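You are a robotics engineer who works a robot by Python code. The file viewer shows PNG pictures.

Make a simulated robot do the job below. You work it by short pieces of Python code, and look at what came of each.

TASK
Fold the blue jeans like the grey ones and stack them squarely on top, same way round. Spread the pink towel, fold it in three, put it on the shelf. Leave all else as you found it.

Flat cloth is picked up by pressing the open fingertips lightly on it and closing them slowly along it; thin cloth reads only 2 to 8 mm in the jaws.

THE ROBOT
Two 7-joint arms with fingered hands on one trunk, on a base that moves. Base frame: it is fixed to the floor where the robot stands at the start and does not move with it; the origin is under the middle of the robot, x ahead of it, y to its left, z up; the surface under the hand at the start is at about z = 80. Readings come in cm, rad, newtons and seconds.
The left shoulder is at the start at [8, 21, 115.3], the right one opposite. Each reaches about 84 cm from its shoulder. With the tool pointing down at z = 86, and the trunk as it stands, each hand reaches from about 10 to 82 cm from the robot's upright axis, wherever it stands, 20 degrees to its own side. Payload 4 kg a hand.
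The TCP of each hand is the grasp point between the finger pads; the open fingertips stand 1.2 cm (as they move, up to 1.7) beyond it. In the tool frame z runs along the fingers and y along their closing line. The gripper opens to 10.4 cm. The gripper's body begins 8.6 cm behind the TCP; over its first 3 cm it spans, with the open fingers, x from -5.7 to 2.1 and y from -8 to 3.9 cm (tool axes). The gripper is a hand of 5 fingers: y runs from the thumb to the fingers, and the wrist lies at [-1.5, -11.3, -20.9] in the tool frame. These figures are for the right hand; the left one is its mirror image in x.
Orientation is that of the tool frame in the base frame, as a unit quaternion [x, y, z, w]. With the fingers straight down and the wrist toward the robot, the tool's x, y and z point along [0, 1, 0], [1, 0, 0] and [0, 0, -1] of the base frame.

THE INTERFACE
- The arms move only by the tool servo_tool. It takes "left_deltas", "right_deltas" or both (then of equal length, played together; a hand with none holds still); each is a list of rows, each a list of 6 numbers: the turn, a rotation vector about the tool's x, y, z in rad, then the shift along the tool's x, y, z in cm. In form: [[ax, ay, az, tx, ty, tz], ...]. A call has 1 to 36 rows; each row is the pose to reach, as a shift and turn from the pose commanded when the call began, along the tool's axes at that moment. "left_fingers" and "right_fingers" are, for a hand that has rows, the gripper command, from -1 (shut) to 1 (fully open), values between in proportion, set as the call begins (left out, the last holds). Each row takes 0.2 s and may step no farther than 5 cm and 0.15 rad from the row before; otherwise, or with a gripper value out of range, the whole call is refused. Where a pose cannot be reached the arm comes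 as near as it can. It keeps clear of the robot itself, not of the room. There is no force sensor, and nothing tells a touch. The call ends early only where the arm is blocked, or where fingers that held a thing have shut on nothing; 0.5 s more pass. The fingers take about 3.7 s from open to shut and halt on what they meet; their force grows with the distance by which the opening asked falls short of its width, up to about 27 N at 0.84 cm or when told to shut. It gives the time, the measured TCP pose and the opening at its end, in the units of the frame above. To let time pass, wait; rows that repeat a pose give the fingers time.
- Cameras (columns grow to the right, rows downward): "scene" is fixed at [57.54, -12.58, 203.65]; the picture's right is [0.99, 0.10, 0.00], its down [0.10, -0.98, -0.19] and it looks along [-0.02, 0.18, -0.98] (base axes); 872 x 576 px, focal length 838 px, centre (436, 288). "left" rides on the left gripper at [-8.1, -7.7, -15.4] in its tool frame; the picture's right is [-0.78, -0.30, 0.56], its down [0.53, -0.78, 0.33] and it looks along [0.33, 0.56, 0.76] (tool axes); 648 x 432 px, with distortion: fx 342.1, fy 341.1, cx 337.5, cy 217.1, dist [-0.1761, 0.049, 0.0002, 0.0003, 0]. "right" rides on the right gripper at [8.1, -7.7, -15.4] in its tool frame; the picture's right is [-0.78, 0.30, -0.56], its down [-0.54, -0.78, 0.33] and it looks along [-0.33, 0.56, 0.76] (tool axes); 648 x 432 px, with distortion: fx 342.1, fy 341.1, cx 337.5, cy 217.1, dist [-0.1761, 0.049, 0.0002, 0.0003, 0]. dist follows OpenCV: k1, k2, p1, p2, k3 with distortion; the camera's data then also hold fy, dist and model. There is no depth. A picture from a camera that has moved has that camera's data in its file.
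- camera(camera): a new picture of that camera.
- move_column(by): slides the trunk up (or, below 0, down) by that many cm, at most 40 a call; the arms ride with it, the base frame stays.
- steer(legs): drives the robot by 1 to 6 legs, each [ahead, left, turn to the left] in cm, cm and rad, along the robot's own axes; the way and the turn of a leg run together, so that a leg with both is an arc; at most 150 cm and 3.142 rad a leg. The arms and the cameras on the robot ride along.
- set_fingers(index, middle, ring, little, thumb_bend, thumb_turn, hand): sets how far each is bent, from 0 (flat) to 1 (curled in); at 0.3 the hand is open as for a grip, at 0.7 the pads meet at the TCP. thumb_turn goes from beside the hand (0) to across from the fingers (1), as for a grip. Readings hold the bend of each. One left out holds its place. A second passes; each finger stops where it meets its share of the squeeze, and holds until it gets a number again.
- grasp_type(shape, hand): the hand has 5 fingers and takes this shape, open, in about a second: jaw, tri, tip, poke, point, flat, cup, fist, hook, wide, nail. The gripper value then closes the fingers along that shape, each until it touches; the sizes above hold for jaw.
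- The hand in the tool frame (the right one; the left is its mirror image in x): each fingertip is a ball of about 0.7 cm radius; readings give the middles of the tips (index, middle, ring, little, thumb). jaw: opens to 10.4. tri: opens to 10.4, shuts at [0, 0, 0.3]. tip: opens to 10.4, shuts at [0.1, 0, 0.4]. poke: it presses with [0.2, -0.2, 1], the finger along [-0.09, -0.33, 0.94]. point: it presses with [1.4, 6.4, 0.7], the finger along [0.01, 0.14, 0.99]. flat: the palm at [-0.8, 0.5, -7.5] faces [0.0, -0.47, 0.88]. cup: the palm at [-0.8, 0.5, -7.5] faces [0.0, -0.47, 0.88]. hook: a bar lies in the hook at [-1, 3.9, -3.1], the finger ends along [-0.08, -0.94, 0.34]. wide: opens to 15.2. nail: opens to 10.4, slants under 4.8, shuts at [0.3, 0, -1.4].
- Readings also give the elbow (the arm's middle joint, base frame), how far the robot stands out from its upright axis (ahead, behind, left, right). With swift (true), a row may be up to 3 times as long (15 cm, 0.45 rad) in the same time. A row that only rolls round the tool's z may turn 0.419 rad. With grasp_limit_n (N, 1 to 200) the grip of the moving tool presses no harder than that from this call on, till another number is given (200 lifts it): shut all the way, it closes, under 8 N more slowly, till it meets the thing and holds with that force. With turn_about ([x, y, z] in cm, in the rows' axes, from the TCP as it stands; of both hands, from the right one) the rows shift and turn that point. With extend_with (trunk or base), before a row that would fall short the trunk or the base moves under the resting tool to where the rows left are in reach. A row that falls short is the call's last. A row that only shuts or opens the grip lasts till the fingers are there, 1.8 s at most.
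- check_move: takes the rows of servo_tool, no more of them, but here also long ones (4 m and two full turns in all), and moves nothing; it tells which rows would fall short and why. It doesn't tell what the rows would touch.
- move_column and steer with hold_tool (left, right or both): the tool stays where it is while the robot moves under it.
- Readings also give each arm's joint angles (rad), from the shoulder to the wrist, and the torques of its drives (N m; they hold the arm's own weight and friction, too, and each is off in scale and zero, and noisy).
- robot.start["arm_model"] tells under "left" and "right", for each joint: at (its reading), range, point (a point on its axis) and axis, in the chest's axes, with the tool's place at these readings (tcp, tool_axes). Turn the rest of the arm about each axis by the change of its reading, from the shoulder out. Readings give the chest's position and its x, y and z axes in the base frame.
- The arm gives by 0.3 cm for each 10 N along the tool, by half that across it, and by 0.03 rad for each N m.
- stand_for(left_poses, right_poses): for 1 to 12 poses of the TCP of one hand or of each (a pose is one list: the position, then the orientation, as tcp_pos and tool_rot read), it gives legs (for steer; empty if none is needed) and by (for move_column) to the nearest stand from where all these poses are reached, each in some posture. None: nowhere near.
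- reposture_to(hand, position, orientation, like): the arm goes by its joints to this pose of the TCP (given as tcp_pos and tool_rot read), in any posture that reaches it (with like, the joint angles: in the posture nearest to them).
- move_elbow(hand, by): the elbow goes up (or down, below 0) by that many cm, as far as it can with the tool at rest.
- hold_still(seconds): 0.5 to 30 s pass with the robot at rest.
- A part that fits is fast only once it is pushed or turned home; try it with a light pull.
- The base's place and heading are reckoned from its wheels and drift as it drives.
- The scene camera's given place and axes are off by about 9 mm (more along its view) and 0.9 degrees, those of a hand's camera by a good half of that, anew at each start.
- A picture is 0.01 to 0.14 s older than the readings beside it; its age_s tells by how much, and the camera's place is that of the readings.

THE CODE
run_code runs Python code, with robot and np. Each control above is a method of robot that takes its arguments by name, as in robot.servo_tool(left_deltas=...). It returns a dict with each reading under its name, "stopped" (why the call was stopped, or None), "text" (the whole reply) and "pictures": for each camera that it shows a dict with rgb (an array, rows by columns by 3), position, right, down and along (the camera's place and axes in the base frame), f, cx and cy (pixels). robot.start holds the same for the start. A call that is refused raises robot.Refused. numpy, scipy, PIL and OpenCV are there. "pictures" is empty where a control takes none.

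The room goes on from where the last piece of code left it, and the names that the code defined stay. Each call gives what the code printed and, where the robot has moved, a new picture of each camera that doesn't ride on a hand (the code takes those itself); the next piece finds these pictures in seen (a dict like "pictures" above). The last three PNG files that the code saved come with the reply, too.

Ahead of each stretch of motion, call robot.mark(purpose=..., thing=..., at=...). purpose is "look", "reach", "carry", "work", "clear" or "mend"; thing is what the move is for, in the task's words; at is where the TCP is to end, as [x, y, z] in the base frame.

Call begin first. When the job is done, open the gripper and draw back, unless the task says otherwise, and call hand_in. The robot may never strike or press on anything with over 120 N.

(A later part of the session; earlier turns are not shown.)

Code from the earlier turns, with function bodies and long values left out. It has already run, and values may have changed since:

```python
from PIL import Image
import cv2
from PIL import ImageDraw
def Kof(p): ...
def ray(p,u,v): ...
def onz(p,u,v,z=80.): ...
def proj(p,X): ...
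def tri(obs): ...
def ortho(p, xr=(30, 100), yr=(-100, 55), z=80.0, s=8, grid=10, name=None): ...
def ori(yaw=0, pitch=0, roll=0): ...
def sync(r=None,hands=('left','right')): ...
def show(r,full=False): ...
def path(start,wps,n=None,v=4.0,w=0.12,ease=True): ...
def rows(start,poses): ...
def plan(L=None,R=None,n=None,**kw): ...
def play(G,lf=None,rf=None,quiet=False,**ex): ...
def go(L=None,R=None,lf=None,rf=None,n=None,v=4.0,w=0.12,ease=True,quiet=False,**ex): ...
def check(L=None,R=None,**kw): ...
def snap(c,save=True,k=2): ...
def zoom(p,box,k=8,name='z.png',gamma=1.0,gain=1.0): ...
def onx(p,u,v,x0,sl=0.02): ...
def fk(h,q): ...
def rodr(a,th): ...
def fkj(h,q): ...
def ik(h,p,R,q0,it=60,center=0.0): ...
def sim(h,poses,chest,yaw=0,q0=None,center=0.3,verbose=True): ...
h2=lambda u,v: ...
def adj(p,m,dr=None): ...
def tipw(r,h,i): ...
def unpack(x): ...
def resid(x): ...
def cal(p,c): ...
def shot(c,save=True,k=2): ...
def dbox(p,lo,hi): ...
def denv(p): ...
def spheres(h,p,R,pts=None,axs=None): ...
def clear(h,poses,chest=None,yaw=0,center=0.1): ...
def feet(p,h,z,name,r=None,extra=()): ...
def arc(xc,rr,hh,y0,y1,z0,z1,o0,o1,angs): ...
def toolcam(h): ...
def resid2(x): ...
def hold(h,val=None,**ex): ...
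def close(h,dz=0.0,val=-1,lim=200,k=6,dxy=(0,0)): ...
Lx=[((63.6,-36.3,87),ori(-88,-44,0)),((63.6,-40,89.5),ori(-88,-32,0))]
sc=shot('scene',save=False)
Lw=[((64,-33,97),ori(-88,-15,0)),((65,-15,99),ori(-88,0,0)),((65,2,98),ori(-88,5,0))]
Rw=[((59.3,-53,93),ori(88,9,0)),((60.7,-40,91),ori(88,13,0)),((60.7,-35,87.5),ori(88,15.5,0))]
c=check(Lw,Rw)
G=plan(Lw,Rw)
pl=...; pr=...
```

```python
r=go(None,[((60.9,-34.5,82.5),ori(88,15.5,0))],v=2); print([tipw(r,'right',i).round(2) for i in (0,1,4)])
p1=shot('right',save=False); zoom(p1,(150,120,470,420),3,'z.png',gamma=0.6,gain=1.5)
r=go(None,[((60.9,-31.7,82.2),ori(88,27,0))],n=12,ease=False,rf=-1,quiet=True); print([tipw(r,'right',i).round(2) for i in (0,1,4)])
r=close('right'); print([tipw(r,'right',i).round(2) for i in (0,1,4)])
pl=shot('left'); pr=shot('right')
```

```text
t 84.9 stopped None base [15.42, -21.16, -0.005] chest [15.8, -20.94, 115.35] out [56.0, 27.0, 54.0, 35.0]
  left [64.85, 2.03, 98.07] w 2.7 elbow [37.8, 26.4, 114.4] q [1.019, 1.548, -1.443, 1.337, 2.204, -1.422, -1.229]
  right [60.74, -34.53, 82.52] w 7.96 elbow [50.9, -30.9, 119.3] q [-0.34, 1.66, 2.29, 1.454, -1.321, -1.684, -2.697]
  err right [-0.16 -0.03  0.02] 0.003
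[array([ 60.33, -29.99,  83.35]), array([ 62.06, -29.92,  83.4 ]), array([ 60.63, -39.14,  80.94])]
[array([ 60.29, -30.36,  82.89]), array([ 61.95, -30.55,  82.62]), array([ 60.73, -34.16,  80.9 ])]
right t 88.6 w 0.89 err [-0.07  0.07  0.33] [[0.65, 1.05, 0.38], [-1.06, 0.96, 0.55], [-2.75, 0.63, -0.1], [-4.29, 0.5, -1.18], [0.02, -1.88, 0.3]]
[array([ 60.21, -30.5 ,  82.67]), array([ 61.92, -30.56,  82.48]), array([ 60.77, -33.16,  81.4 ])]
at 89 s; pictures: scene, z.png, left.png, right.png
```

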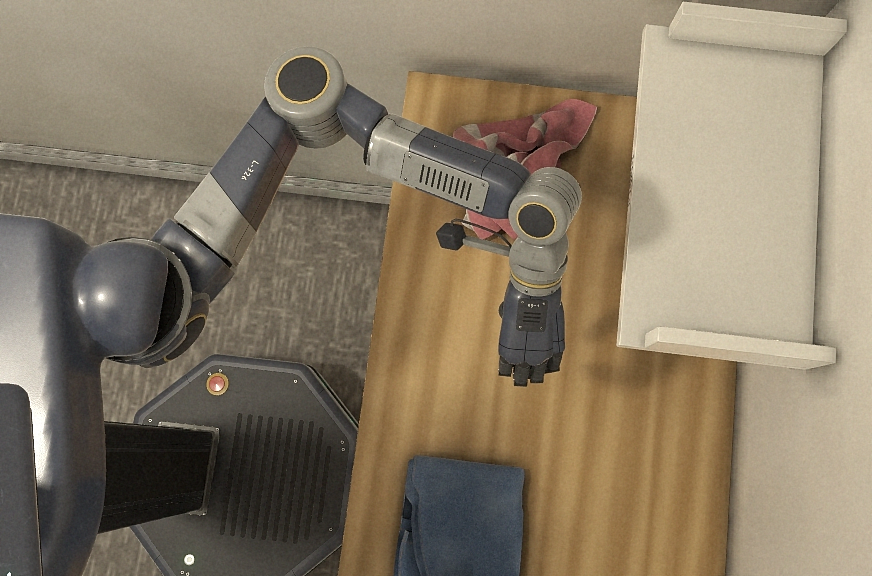

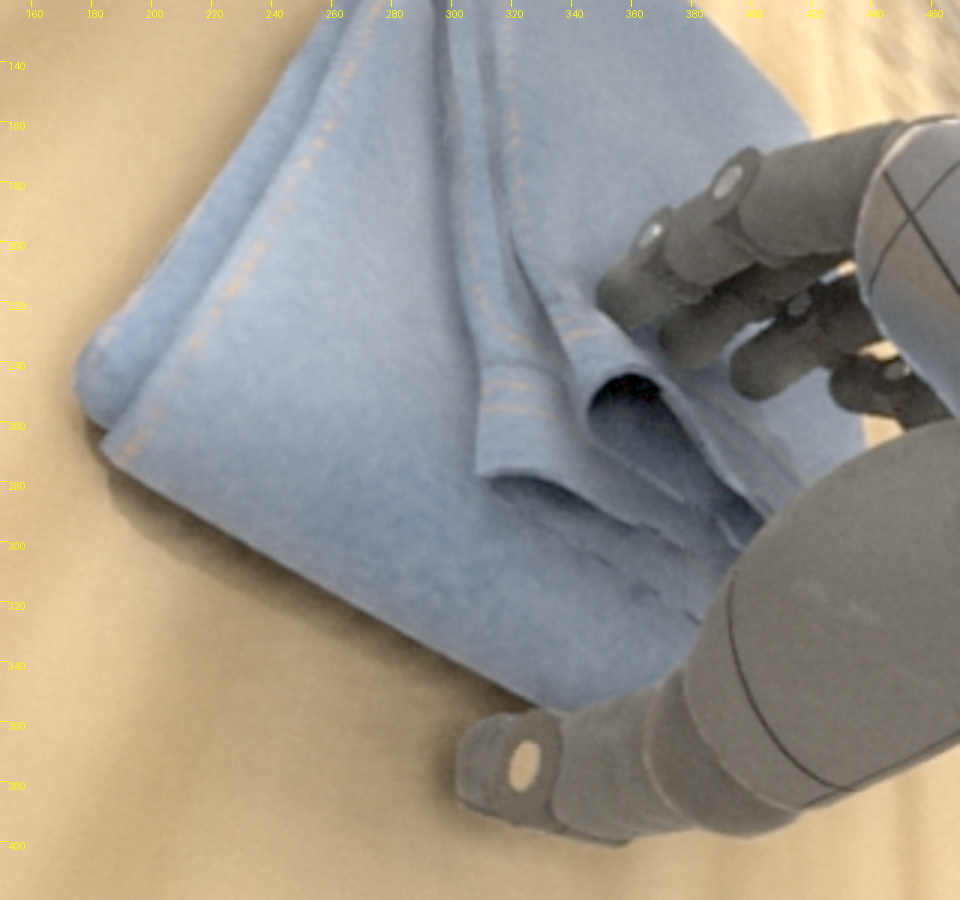

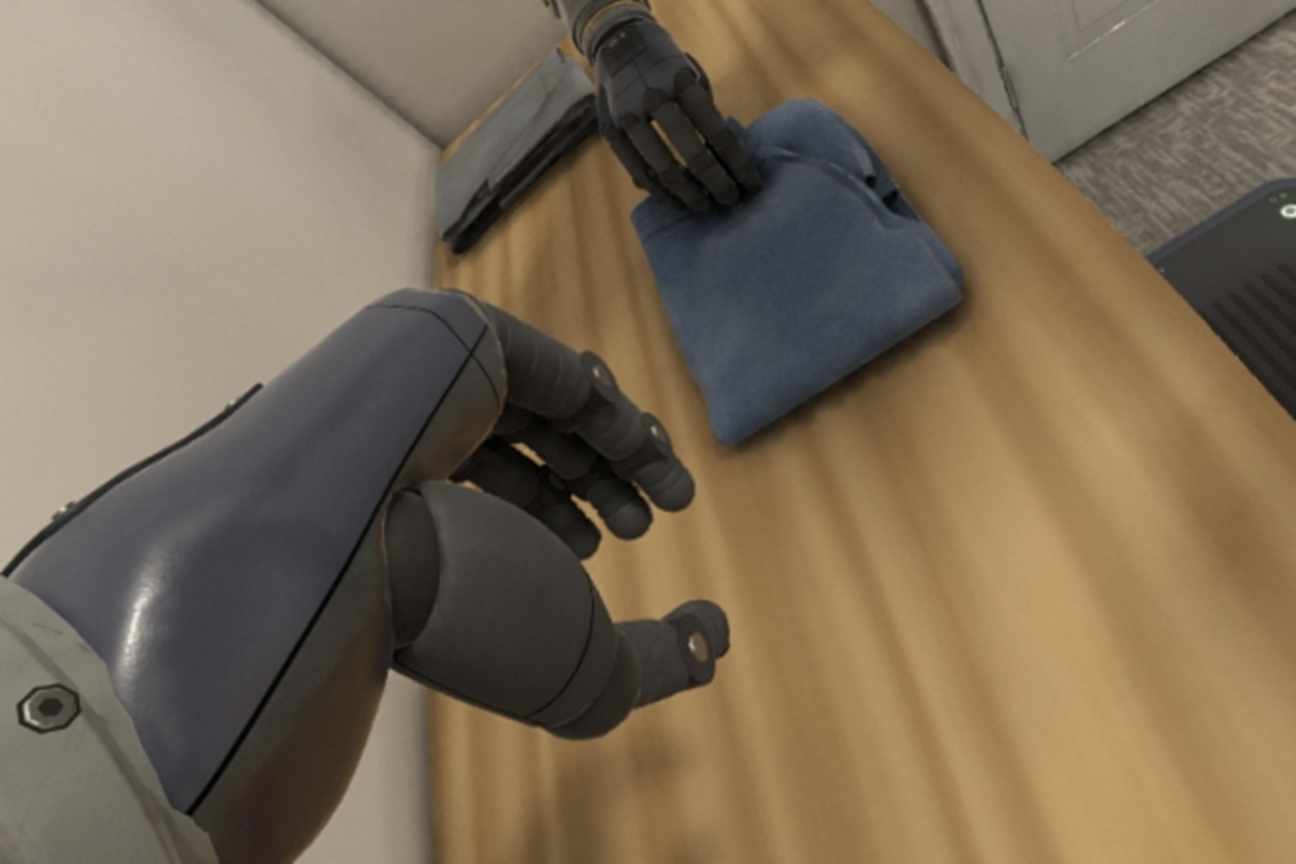

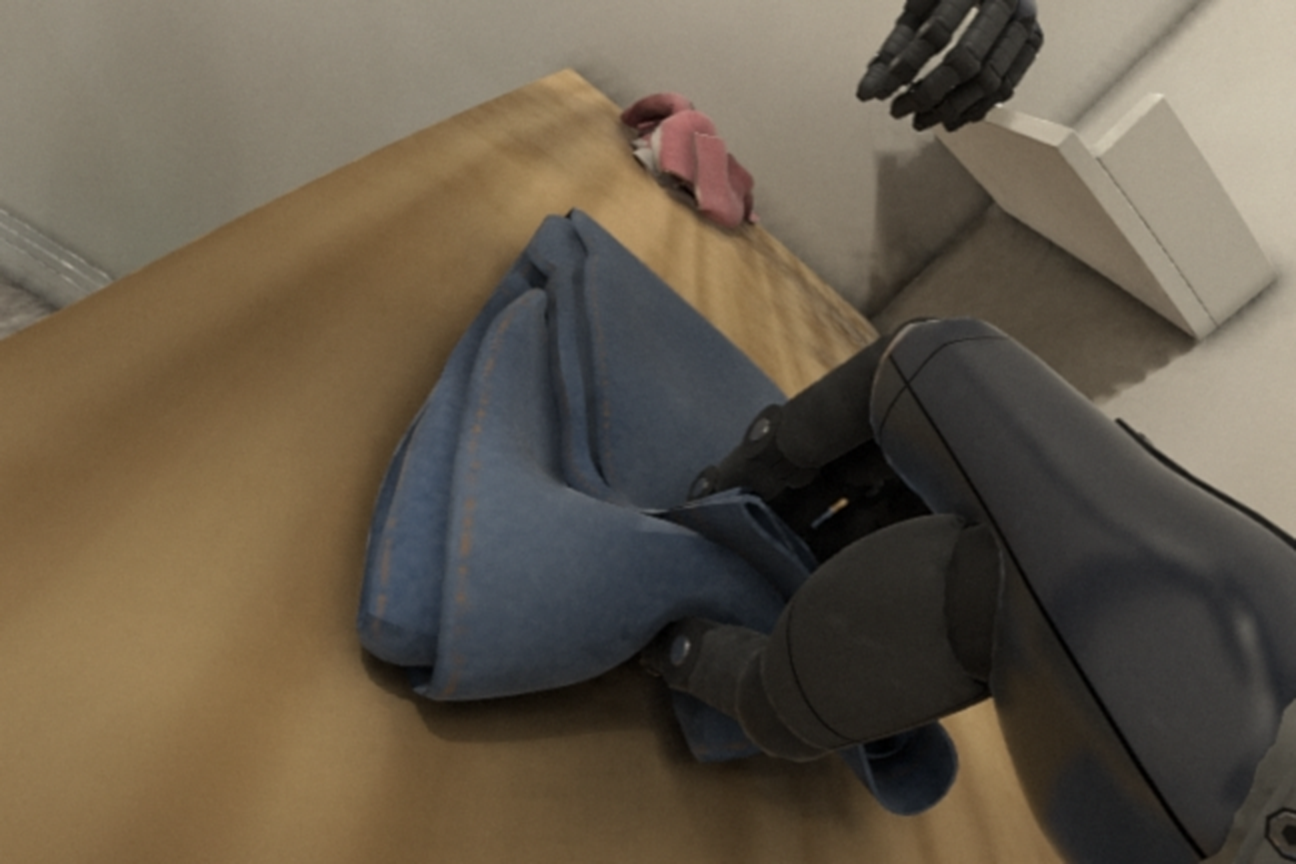

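```python
robot.mark(purpose='carry',thing='blue jeans',at=[75.5,-66,87])
r=go(None,[((60.9,-31,89),ori(88,24,0))],v=2); print(r['right_fingertips'])
pl=shot('left'); pr=shot('right')
```

```text
t 90.5 stopped None base [15.41, -21.16, -0.005] chest [15.8, -20.93, 115.34] out [56.0, 27.0, 54.0, 34.0]
  left [64.85, 2.02, 98.07] w 2.7 elbow [37.8, 26.4, 114.4] q [1.018, 1.548, -1.442, 1.335, 2.204, -1.422, -1.227]
  right [60.7, -31.04, 88.99] w 0.0 elbow [49.8, -30.3, 123.3] q [-0.374, 1.794, 2.295, 1.531, -1.328, -1.799, -2.648]
  err right [-0.2  -0.04 -0.01] 0.006
[[0.67, 0.66, 0.54], [-1.13, 0.69, 0.57], [-2.8, 0.29, -0.08], [-4.24, 0.23, -1.2], [0.14, -2.22, 0.35]]
at 91 s; pictures: scene, left.png, right.png
```

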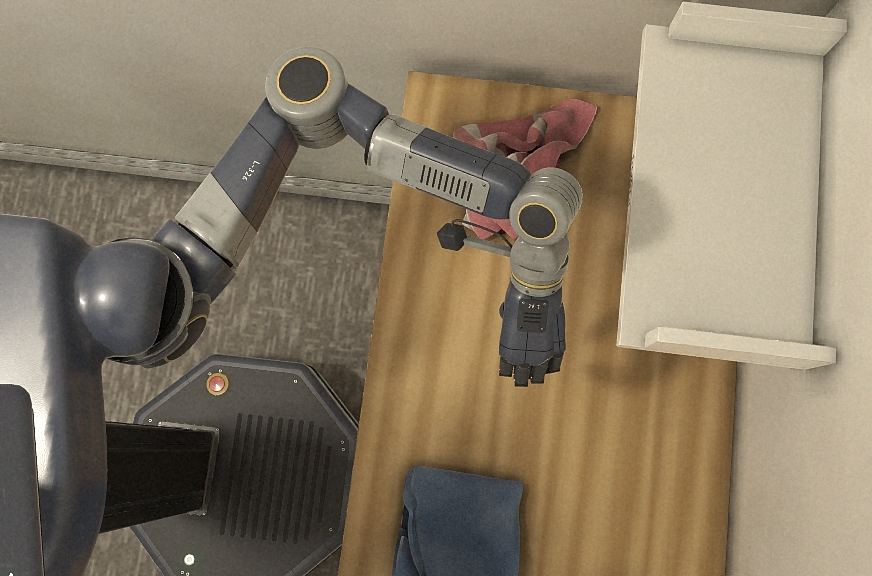

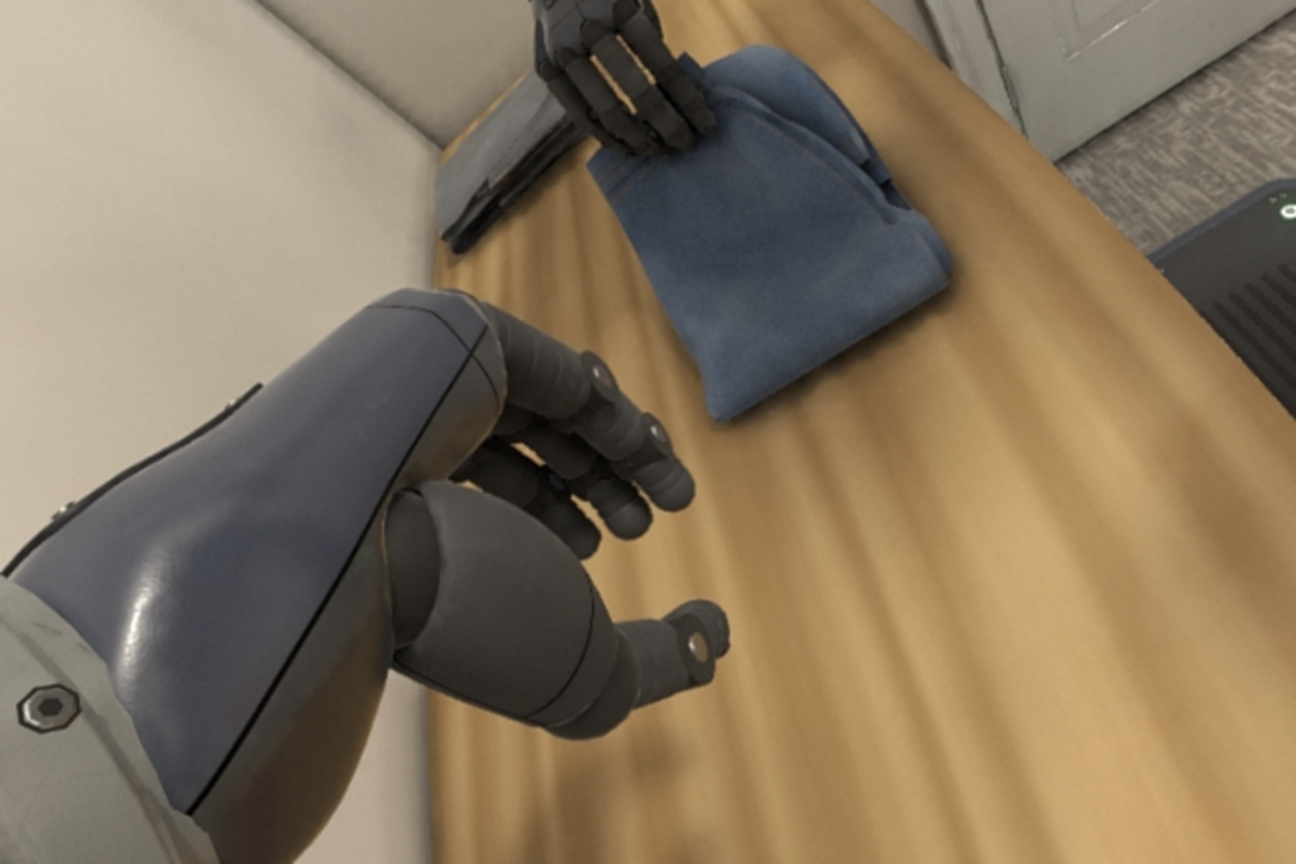

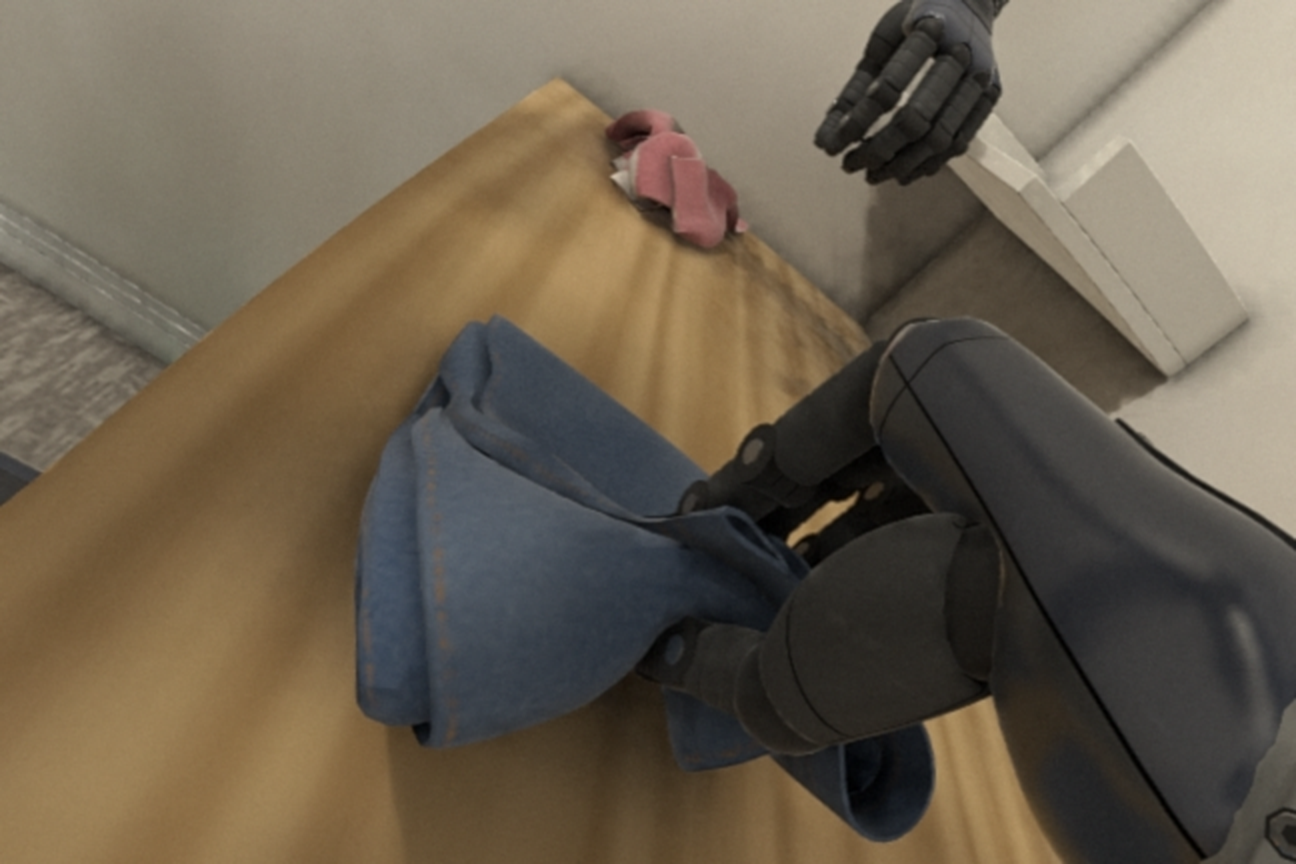

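```python
Rw=[((61.5,-31,98),ori(86,22,0)),((65,-38,105.5),ori(68,22,0)),((76,-57,107),ori(25,27,0)),((85,-65.7,106),ori(3,32,0))]
Rd=[((87.5,-65.5,101),ori(3,34,0)),((81,-66.1,95.5),ori(3,32,0)),((76.2,-66.5,86.8),ori(3,27,0))]
c=check(None,Rw,v=3,w=0.09); G=plan(None,Rw,v=3,w=0.09); clear('right',G['right']); check(None,Rw+Rd,v=4); clear('right',plan(None,Rw+Rd)['right'])
if 'every row' in c['text']:
    r=play(G); print(r['right_fingertips']); pl=shot('left'); pr=shot('right')
```

```text
21 rows: right hand would fall short: row 5, 6, 7, 8, 9, 10 (row 5: the arm would meet the robot's body; short by 2.1 cm and 0.07 rad; another posture of the arm reaches the last pose; with extend_with the robot looks for a place from which the rows are in reach)
right fingertips at the last pose, as now bent (base frame): [[85.7, -65.0, 106.0], [85.8, -66.7, 105.9], [85.2, -68.5, 106.3], [84.6, -70.0, 107.2], [83.2, -65.7, 104.6]]
right ik err 0.0 marg 0.02 {}
24 rows: right hand would fall short: row 4, 5, 6, 7, 8, 9 (row 4: the arm would meet the robot's body; short by 1.7 cm and 0.035 rad; another posture of the arm reaches the last pose; with extend_with the robot looks for a place from which the rows are in reach)
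right fingertips at the last pose, as now bent (base frame): [[76.9, -65.8, 86.7], [77.0, -67.5, 86.7], [76.4, -69.3, 87.1], [75.9, -70.8, 88.0], [74.3, -66.5, 85.5]]
right ik err 0.0 marg 0.02 {'wallB': (7.6, 'fing', 17), 'table': (5.3, 'elbow', 23)}
at 91 s; pictures: scene
```

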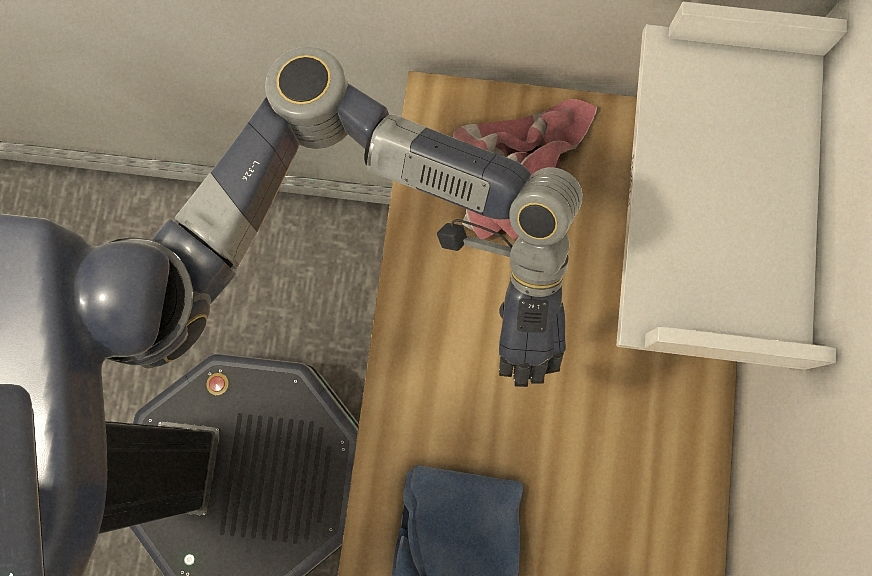

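```python
cands=[[((63,-31,95),ori(80,22,0)),((70,-38,102),ori(50,24,0)),((78,-54,106.5),ori(20,28,0)),((85,-65.7,106),ori(3,32,0))],
[((64,-30,95),ori(84,18,0)),((71,-34,102),ori(62,15,0)),((78,-52,106.5),ori(25,25,0)),((85,-65.7,106),ori(3,32,0))],
[((62,-31,93),ori(75,24,0)),((68,-38,99),ori(40,26,0)),((76,-50,106),ori(12,30,0)),((85,-65.7,106),ori(3,32,0))]]
for Rw in cands:
    c=check(None,Rw+Rd,v=4)
```

```text
25 rows: every row is in reach
right fingertips at the last pose, as now bent (base frame): [[76.9, -65.8, 86.7], [77.0, -67.5, 86.7], [76.4, -69.3, 87.1], [75.9, -70.8, 88.0], [74.3, -66.5, 85.5]]
26 rows: every row is in reach
right fingertips at the last pose, as now bent (base frame): [[76.9, -65.8, 86.7], [77.0, -67.5, 86.7], [76.4, -69.3, 87.1], [75.9, -70.8, 88.0], [74.3, -66.5, 85.5]]
27 rows: every row is in reach
right fingertips at the last pose, as now bent (base frame): [[76.9, -65.8, 86.7], [77.0, -67.5, 86.7], [76.4, -69.3, 87.1], [75.9, -70.8, 88.0], [74.3, -66.5, 85.5]]
at 91 s; pictures: scene
```

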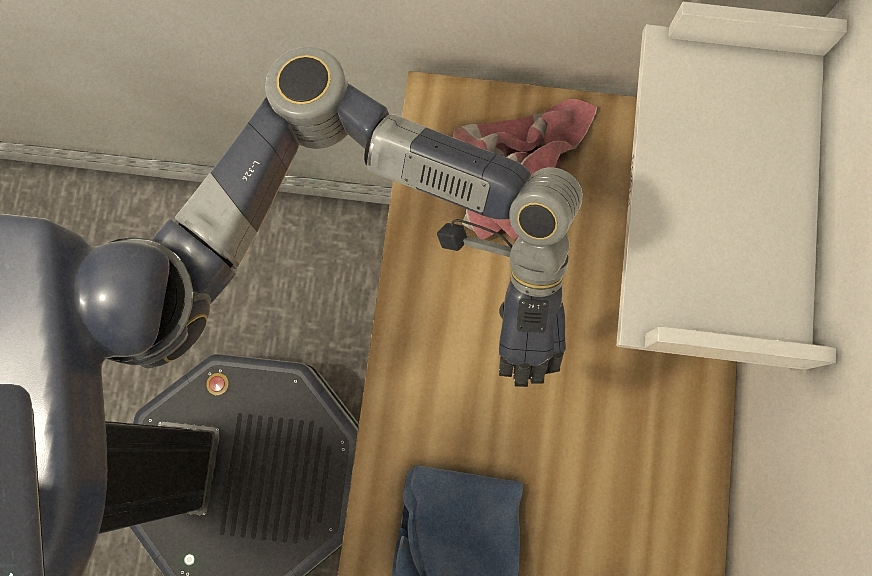

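```python
Rw=[((64,-30,95),ori(84,18,0)),((71,-33,102.5),ori(62,16,0)),((77,-47,107),ori(28,24,0)),((84.5,-65.7,107),ori(3,32,0))]
c=check(None,Rw,v=3,w=0.09); G=plan(None,Rw,v=3,w=0.09)
if 'every row' in c['text']:
    r=play(G); print(r['right_fingertips']); pl=shot('left'); pr=shot('right')
    zoom(pl,(130,0,400,200),5,'z.png',gamma=0.7,gain=1.3)
```

```text
21 rows: every row is in reach
right fingertips at the last pose, as now bent (base frame): [[85.2, -65.0, 107.0], [85.3, -66.7, 106.9], [84.7, -68.5, 107.3], [84.1, -70.0, 108.2], [82.7, -65.7, 105.6]]
t 96.3 stopped None base [15.42, -21.16, -0.005] chest [15.86, -21.04, 115.36] out [72.0, 27.0, 54.0, 51.0]
  left [64.87, 1.93, 98.07] w 2.7 elbow [37.8, 26.4, 114.4] q [1.019, 1.548, -1.442, 1.339, 2.204, -1.422, -1.227]
  right [84.38, -65.68, 107.08] w 0.0 elbow [52.7, -40.3, 121.3] q [0.0, 1.761, 1.724, 1.157, -0.604, -1.201, -1.492]
  err right [-0.12  0.02  0.08] 0.003
[[0.7, 0.25, 0.41], [-0.96, 0.83, 0.68], [-2.82, 0.68, 0.1], [-4.24, 0.23, -1.2], [-1.18, -2.21, 0.2]]
at 97 s; pictures: scene, left.png, right.png, z.png
```

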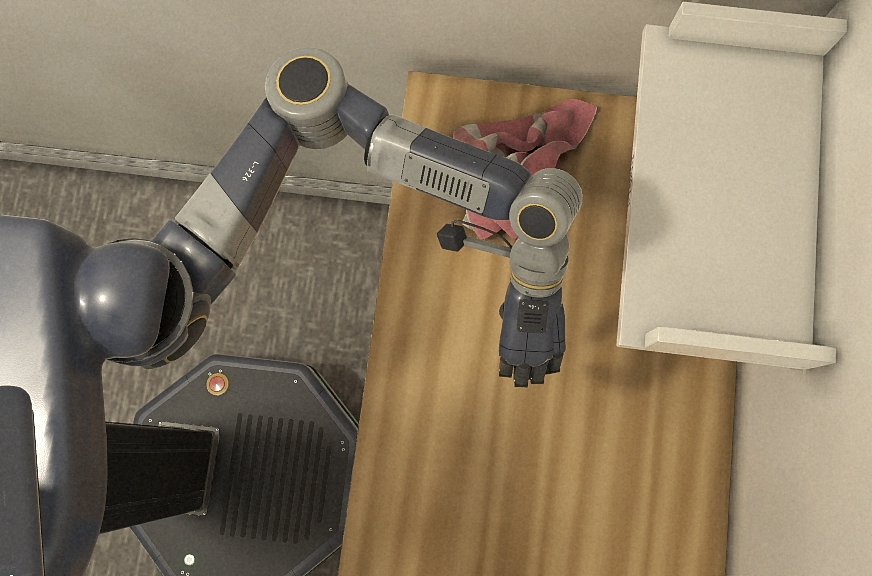

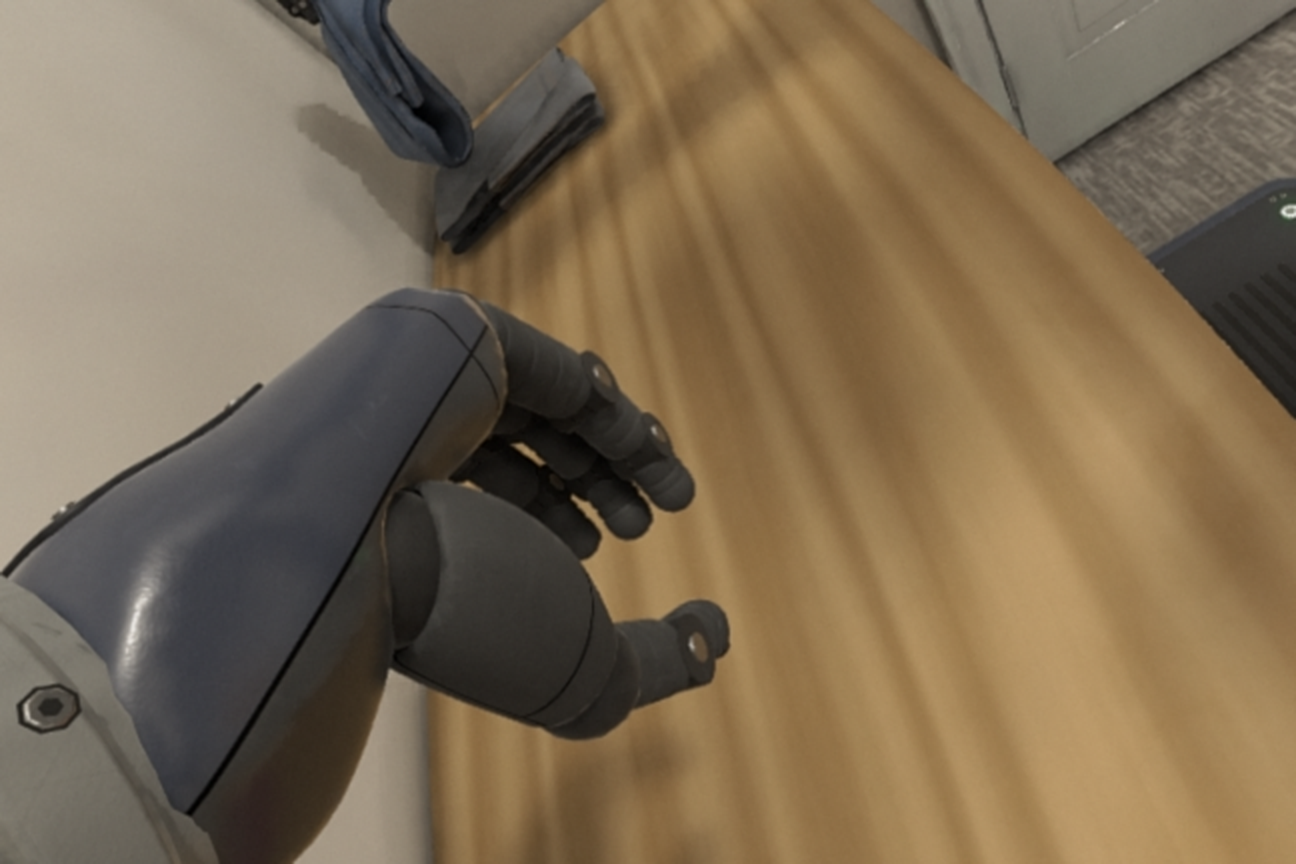

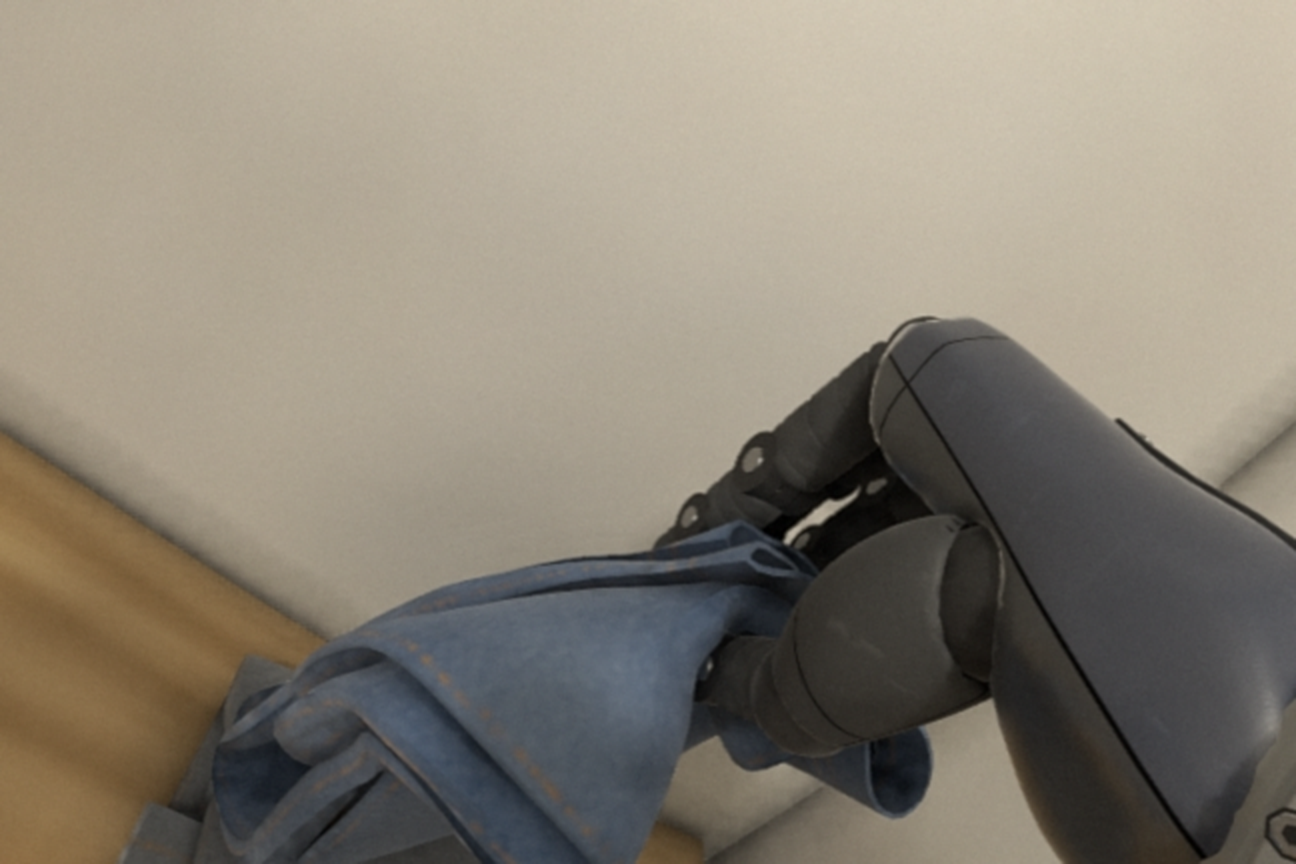

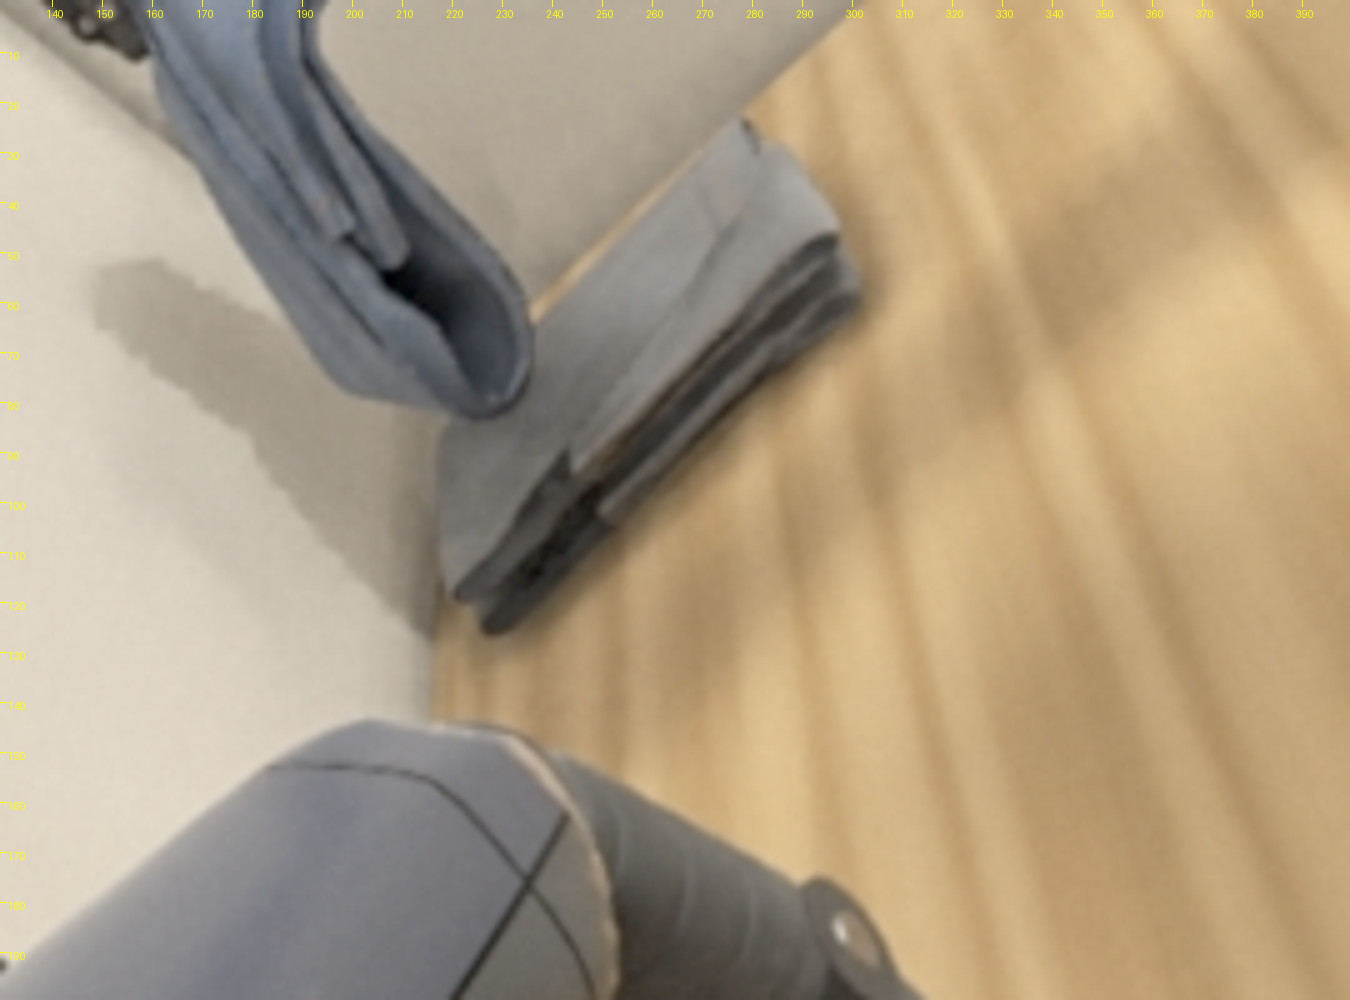

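```python
def side(p,y,xr=(60,102),zr=(78,112),s=22,name='s.png'):
    xs=np.arange(xr[1],xr[0],-1/s); zs=np.arange(zr[1],zr[0],-1/s); Xg,Zg=np.meshgrid(xs,zs)
    u,v=proj(p,np.stack([Xg,np.full_like(Xg,y),Zg],-1))
    im=Image.fromarray(cv2.remap(np.ascontiguousarray(p['rgb']),u.astype(np.float32),v.astype(np.float32),cv2.INTER_CUBIC)); d=ImageDraw.Draw(im,'RGBA')
    for x in range(xr[0],xr[1],5): c=(xr[1]-x)*s; d.line([(c,0),(c,im.height)],fill=(255,255,255,70)); d.text((c+2,2),f'x{x}',fill='yellow')
    for z in range(80,zr[1],5): c=(zr[1]-z)*s; d.line([(0,c),(im.width,c)],fill=(255,255,255,70)); d.text((2,c-11),f'z{z}',fill='yellow')
    im.save(name)
side(pl,-57.3)
print(tri([(pl,228,82),(pr,*h2(213,775))]),tri([(pl,209,52),(pr,*h2(272,740))]))
zoom(pr,(60,280,300,432),5,'z.png',gamma=0.7,gain=1.3)
```

```text
(array([ 84.32, -58.05,  88.18]), [0.39, 0.39]) (array([ 82.39, -58.96,  95.11]), [0.22, 0.22])
at 97 s; pictures: s.png, z.png
```

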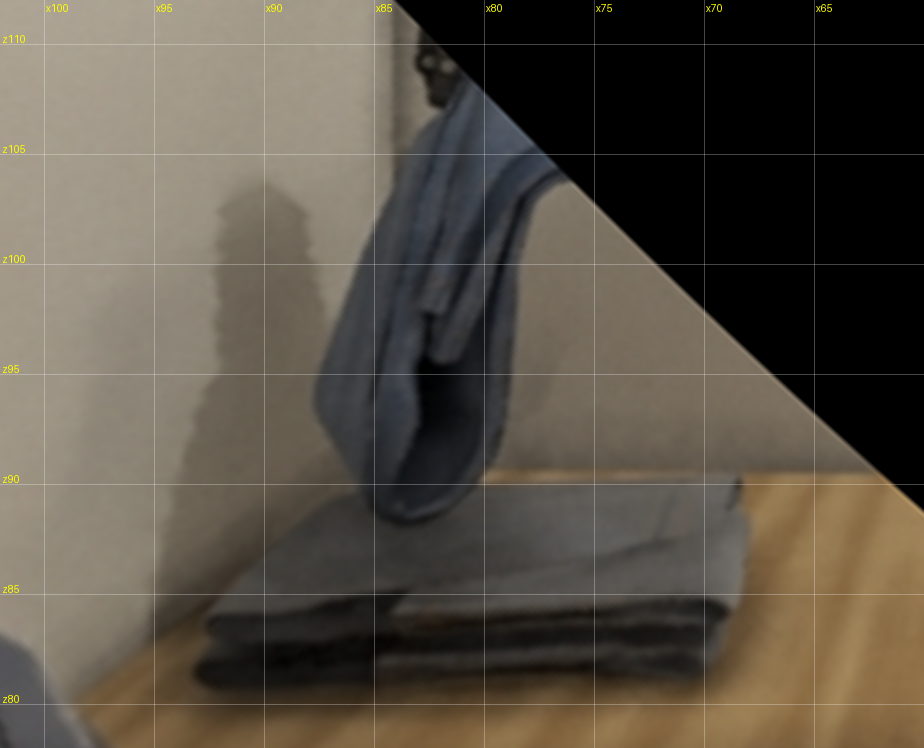

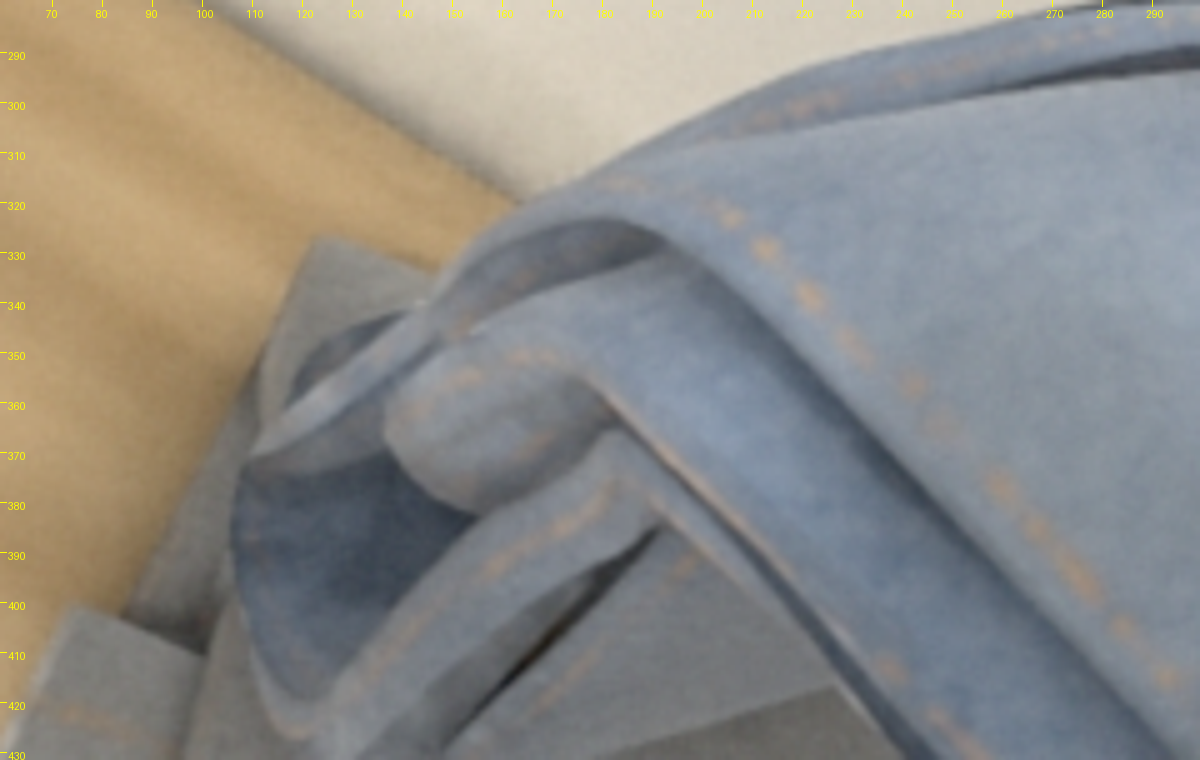

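```python
Rw=[((90.5,-65,105.5),ori(3,34,0)),((92,-64.8,102.8),ori(3,35,0)),((88.5,-65.1,100.5),ori(3,35,0)),((84,-65.6,97.5),ori(3,34,0))]
c=check(None,Rw,v=1.8); G=plan(None,Rw,v=1.8); clear('right',G['right'])
if 'every row' in c['text']:
    r=play(G); print(r['right_fingertips']); pl=shot('left',save=False); pr=shot('right'); side(pl,-57.3)
```

```text
13 rows: every row is in reach
right fingertips at the last pose, as now bent (base frame): [[84.2, -64.9, 97.4], [84.9, -66.5, 97.4], [84.6, -68.4, 97.9], [83.6, -69.9, 98.7], [82.2, -66.9, 96.1]]
right ik err 0.0 marg 0.62 {'wallB': (3.2, 'fing', 5)}
t 101.3 stopped None base [15.42, -21.16, -0.005] chest [15.85, -21.03, 115.33] out [71.0, 27.0, 54.0, 51.0]
  left [64.86, 1.94, 98.08] w 2.7 elbow [37.8, 26.4, 114.4] q [1.019, 1.548, -1.442, 1.337, 2.204, -1.422, -1.227]
  right [83.81, -65.62, 97.55] w 0.0 elbow [53.3, -40.5, 116.3] q [0.005, 1.587, 1.845, 1.189, -0.379, -1.176, -1.71]
  err right [-0.19 -0.02  0.05] 0.005
[[0.7, 0.25, 0.41], [-0.96, 0.83, 0.68], [-2.82, 0.68, 0.1], [-4.24, 0.23, -1.2], [-1.18, -2.21, 0.2]]
at 102 s; pictures: scene, right.png, s.png
```

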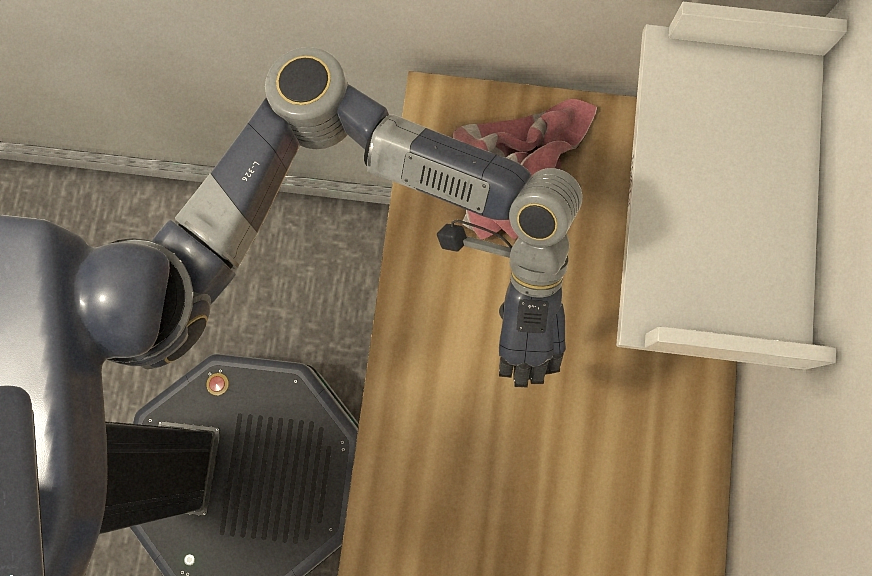

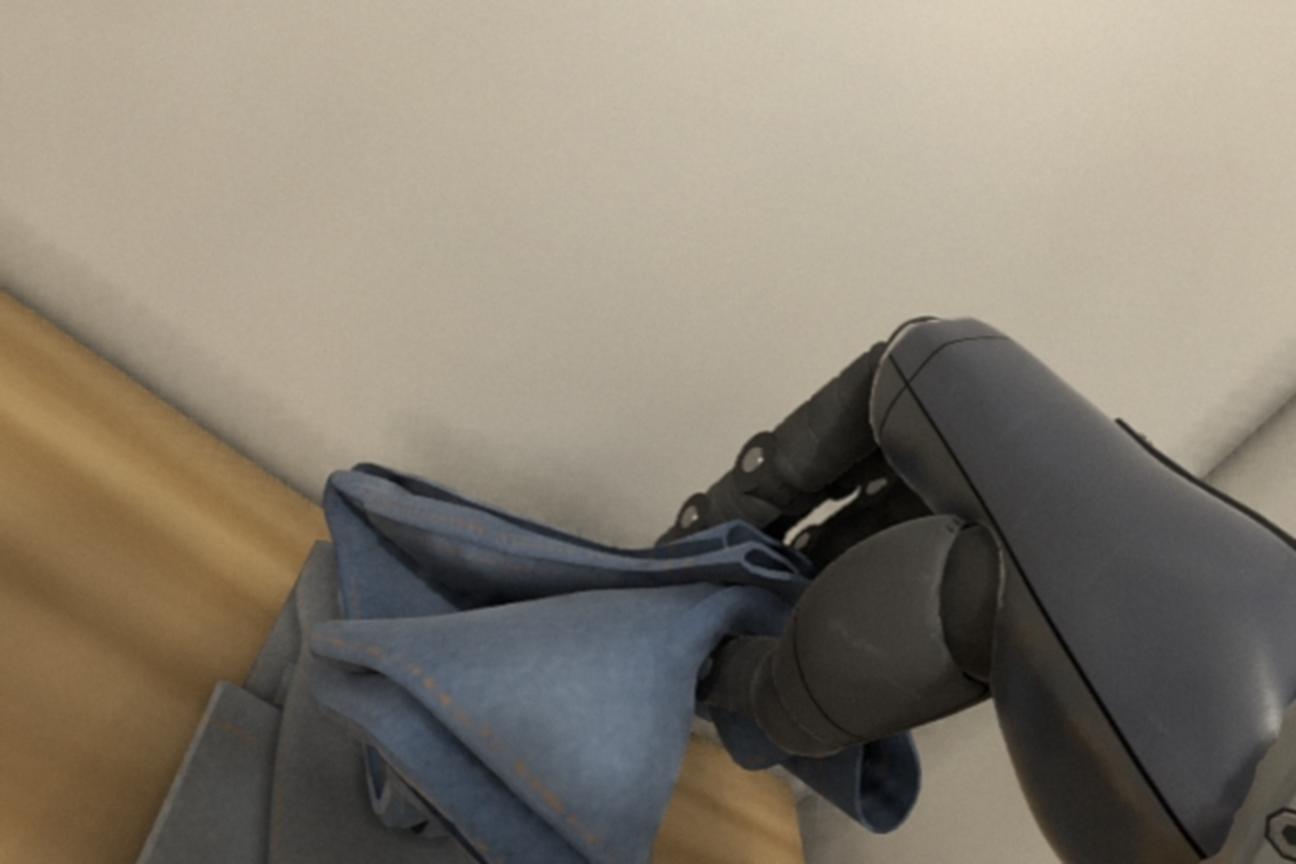

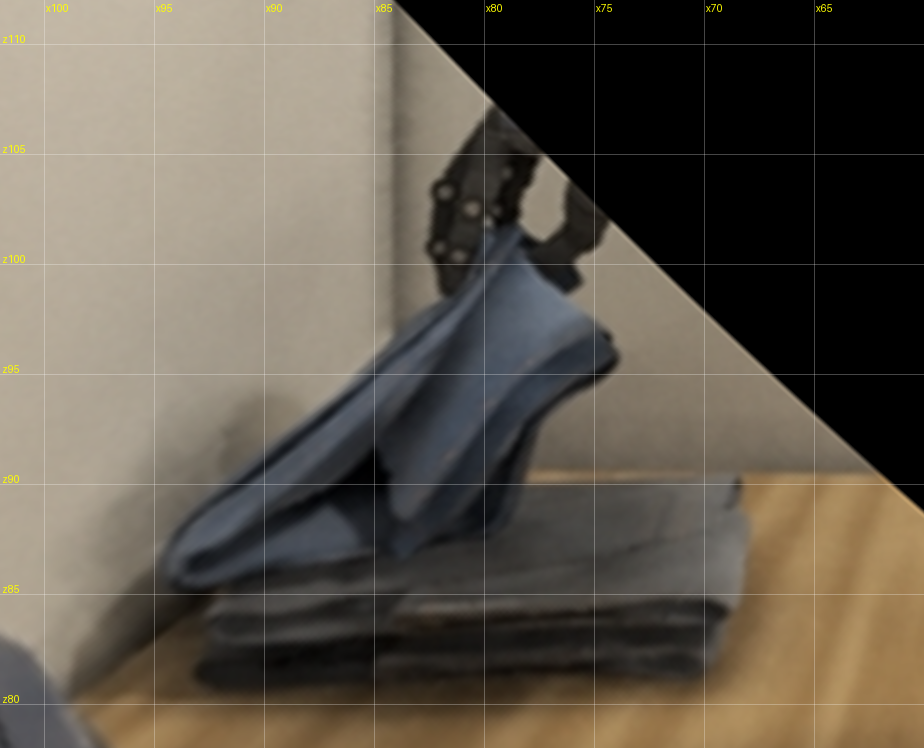

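```python
Rw=[((79.5,-66,93.3),ori(3,33,0)),((76.5,-66.2,89.5),ori(3,31,0)),((75.6,-66.3,87.4),ori(3,30,0))]
c=check(None,Rw,v=1.8); G=plan(None,Rw,v=1.8); clear('right',G['right'])
if 'every row' in c['text']:
    r=play(G); print(r['right_fingertips']); pl=shot('left',save=False); pr=shot('right'); side(pl,-57.3)
    ortho(pr,(60,102),(-85,-45),z=85,s=20,grid=5,name='o2.png')
```

```text
8 rows: every row is in reach
right fingertips at the last pose, as now bent (base frame): [[75.8, -65.6, 87.2], [76.5, -67.2, 87.3], [76.3, -69.1, 87.7], [75.2, -70.6, 88.6], [73.8, -67.6, 86.1]]
right ik err 0.0 marg 0.70 {'table': (4.9, 'elbow', 7)}
t 103.7 stopped None base [15.42, -21.16, -0.005] chest [15.68, -20.9, 115.12] out [63.0, 27.0, 54.0, 52.0]
  left [64.78, 2.06, 98.08] w 2.7 elbow [37.9, 26.4, 114.3] q [1.018, 1.552, -1.44, 1.333, 2.206, -1.426, -1.227]
  right [75.65, -66.24, 88.38] w 0.0 elbow [53.2, -41.3, 111.9] q [0.03, 1.438, 1.95, 1.36, -0.267, -1.356, -1.915]
  err right [0.05 0.06 0.98] 0.021
[[0.54, 0.37, 0.42], [-0.96, 0.83, 0.68], [-2.82, 0.68, 0.1], [-4.24, 0.23, -1.2], [-1.1, -2.08, 0.3]]
at 104 s; pictures: scene, right.png, s.png, o2.png
```

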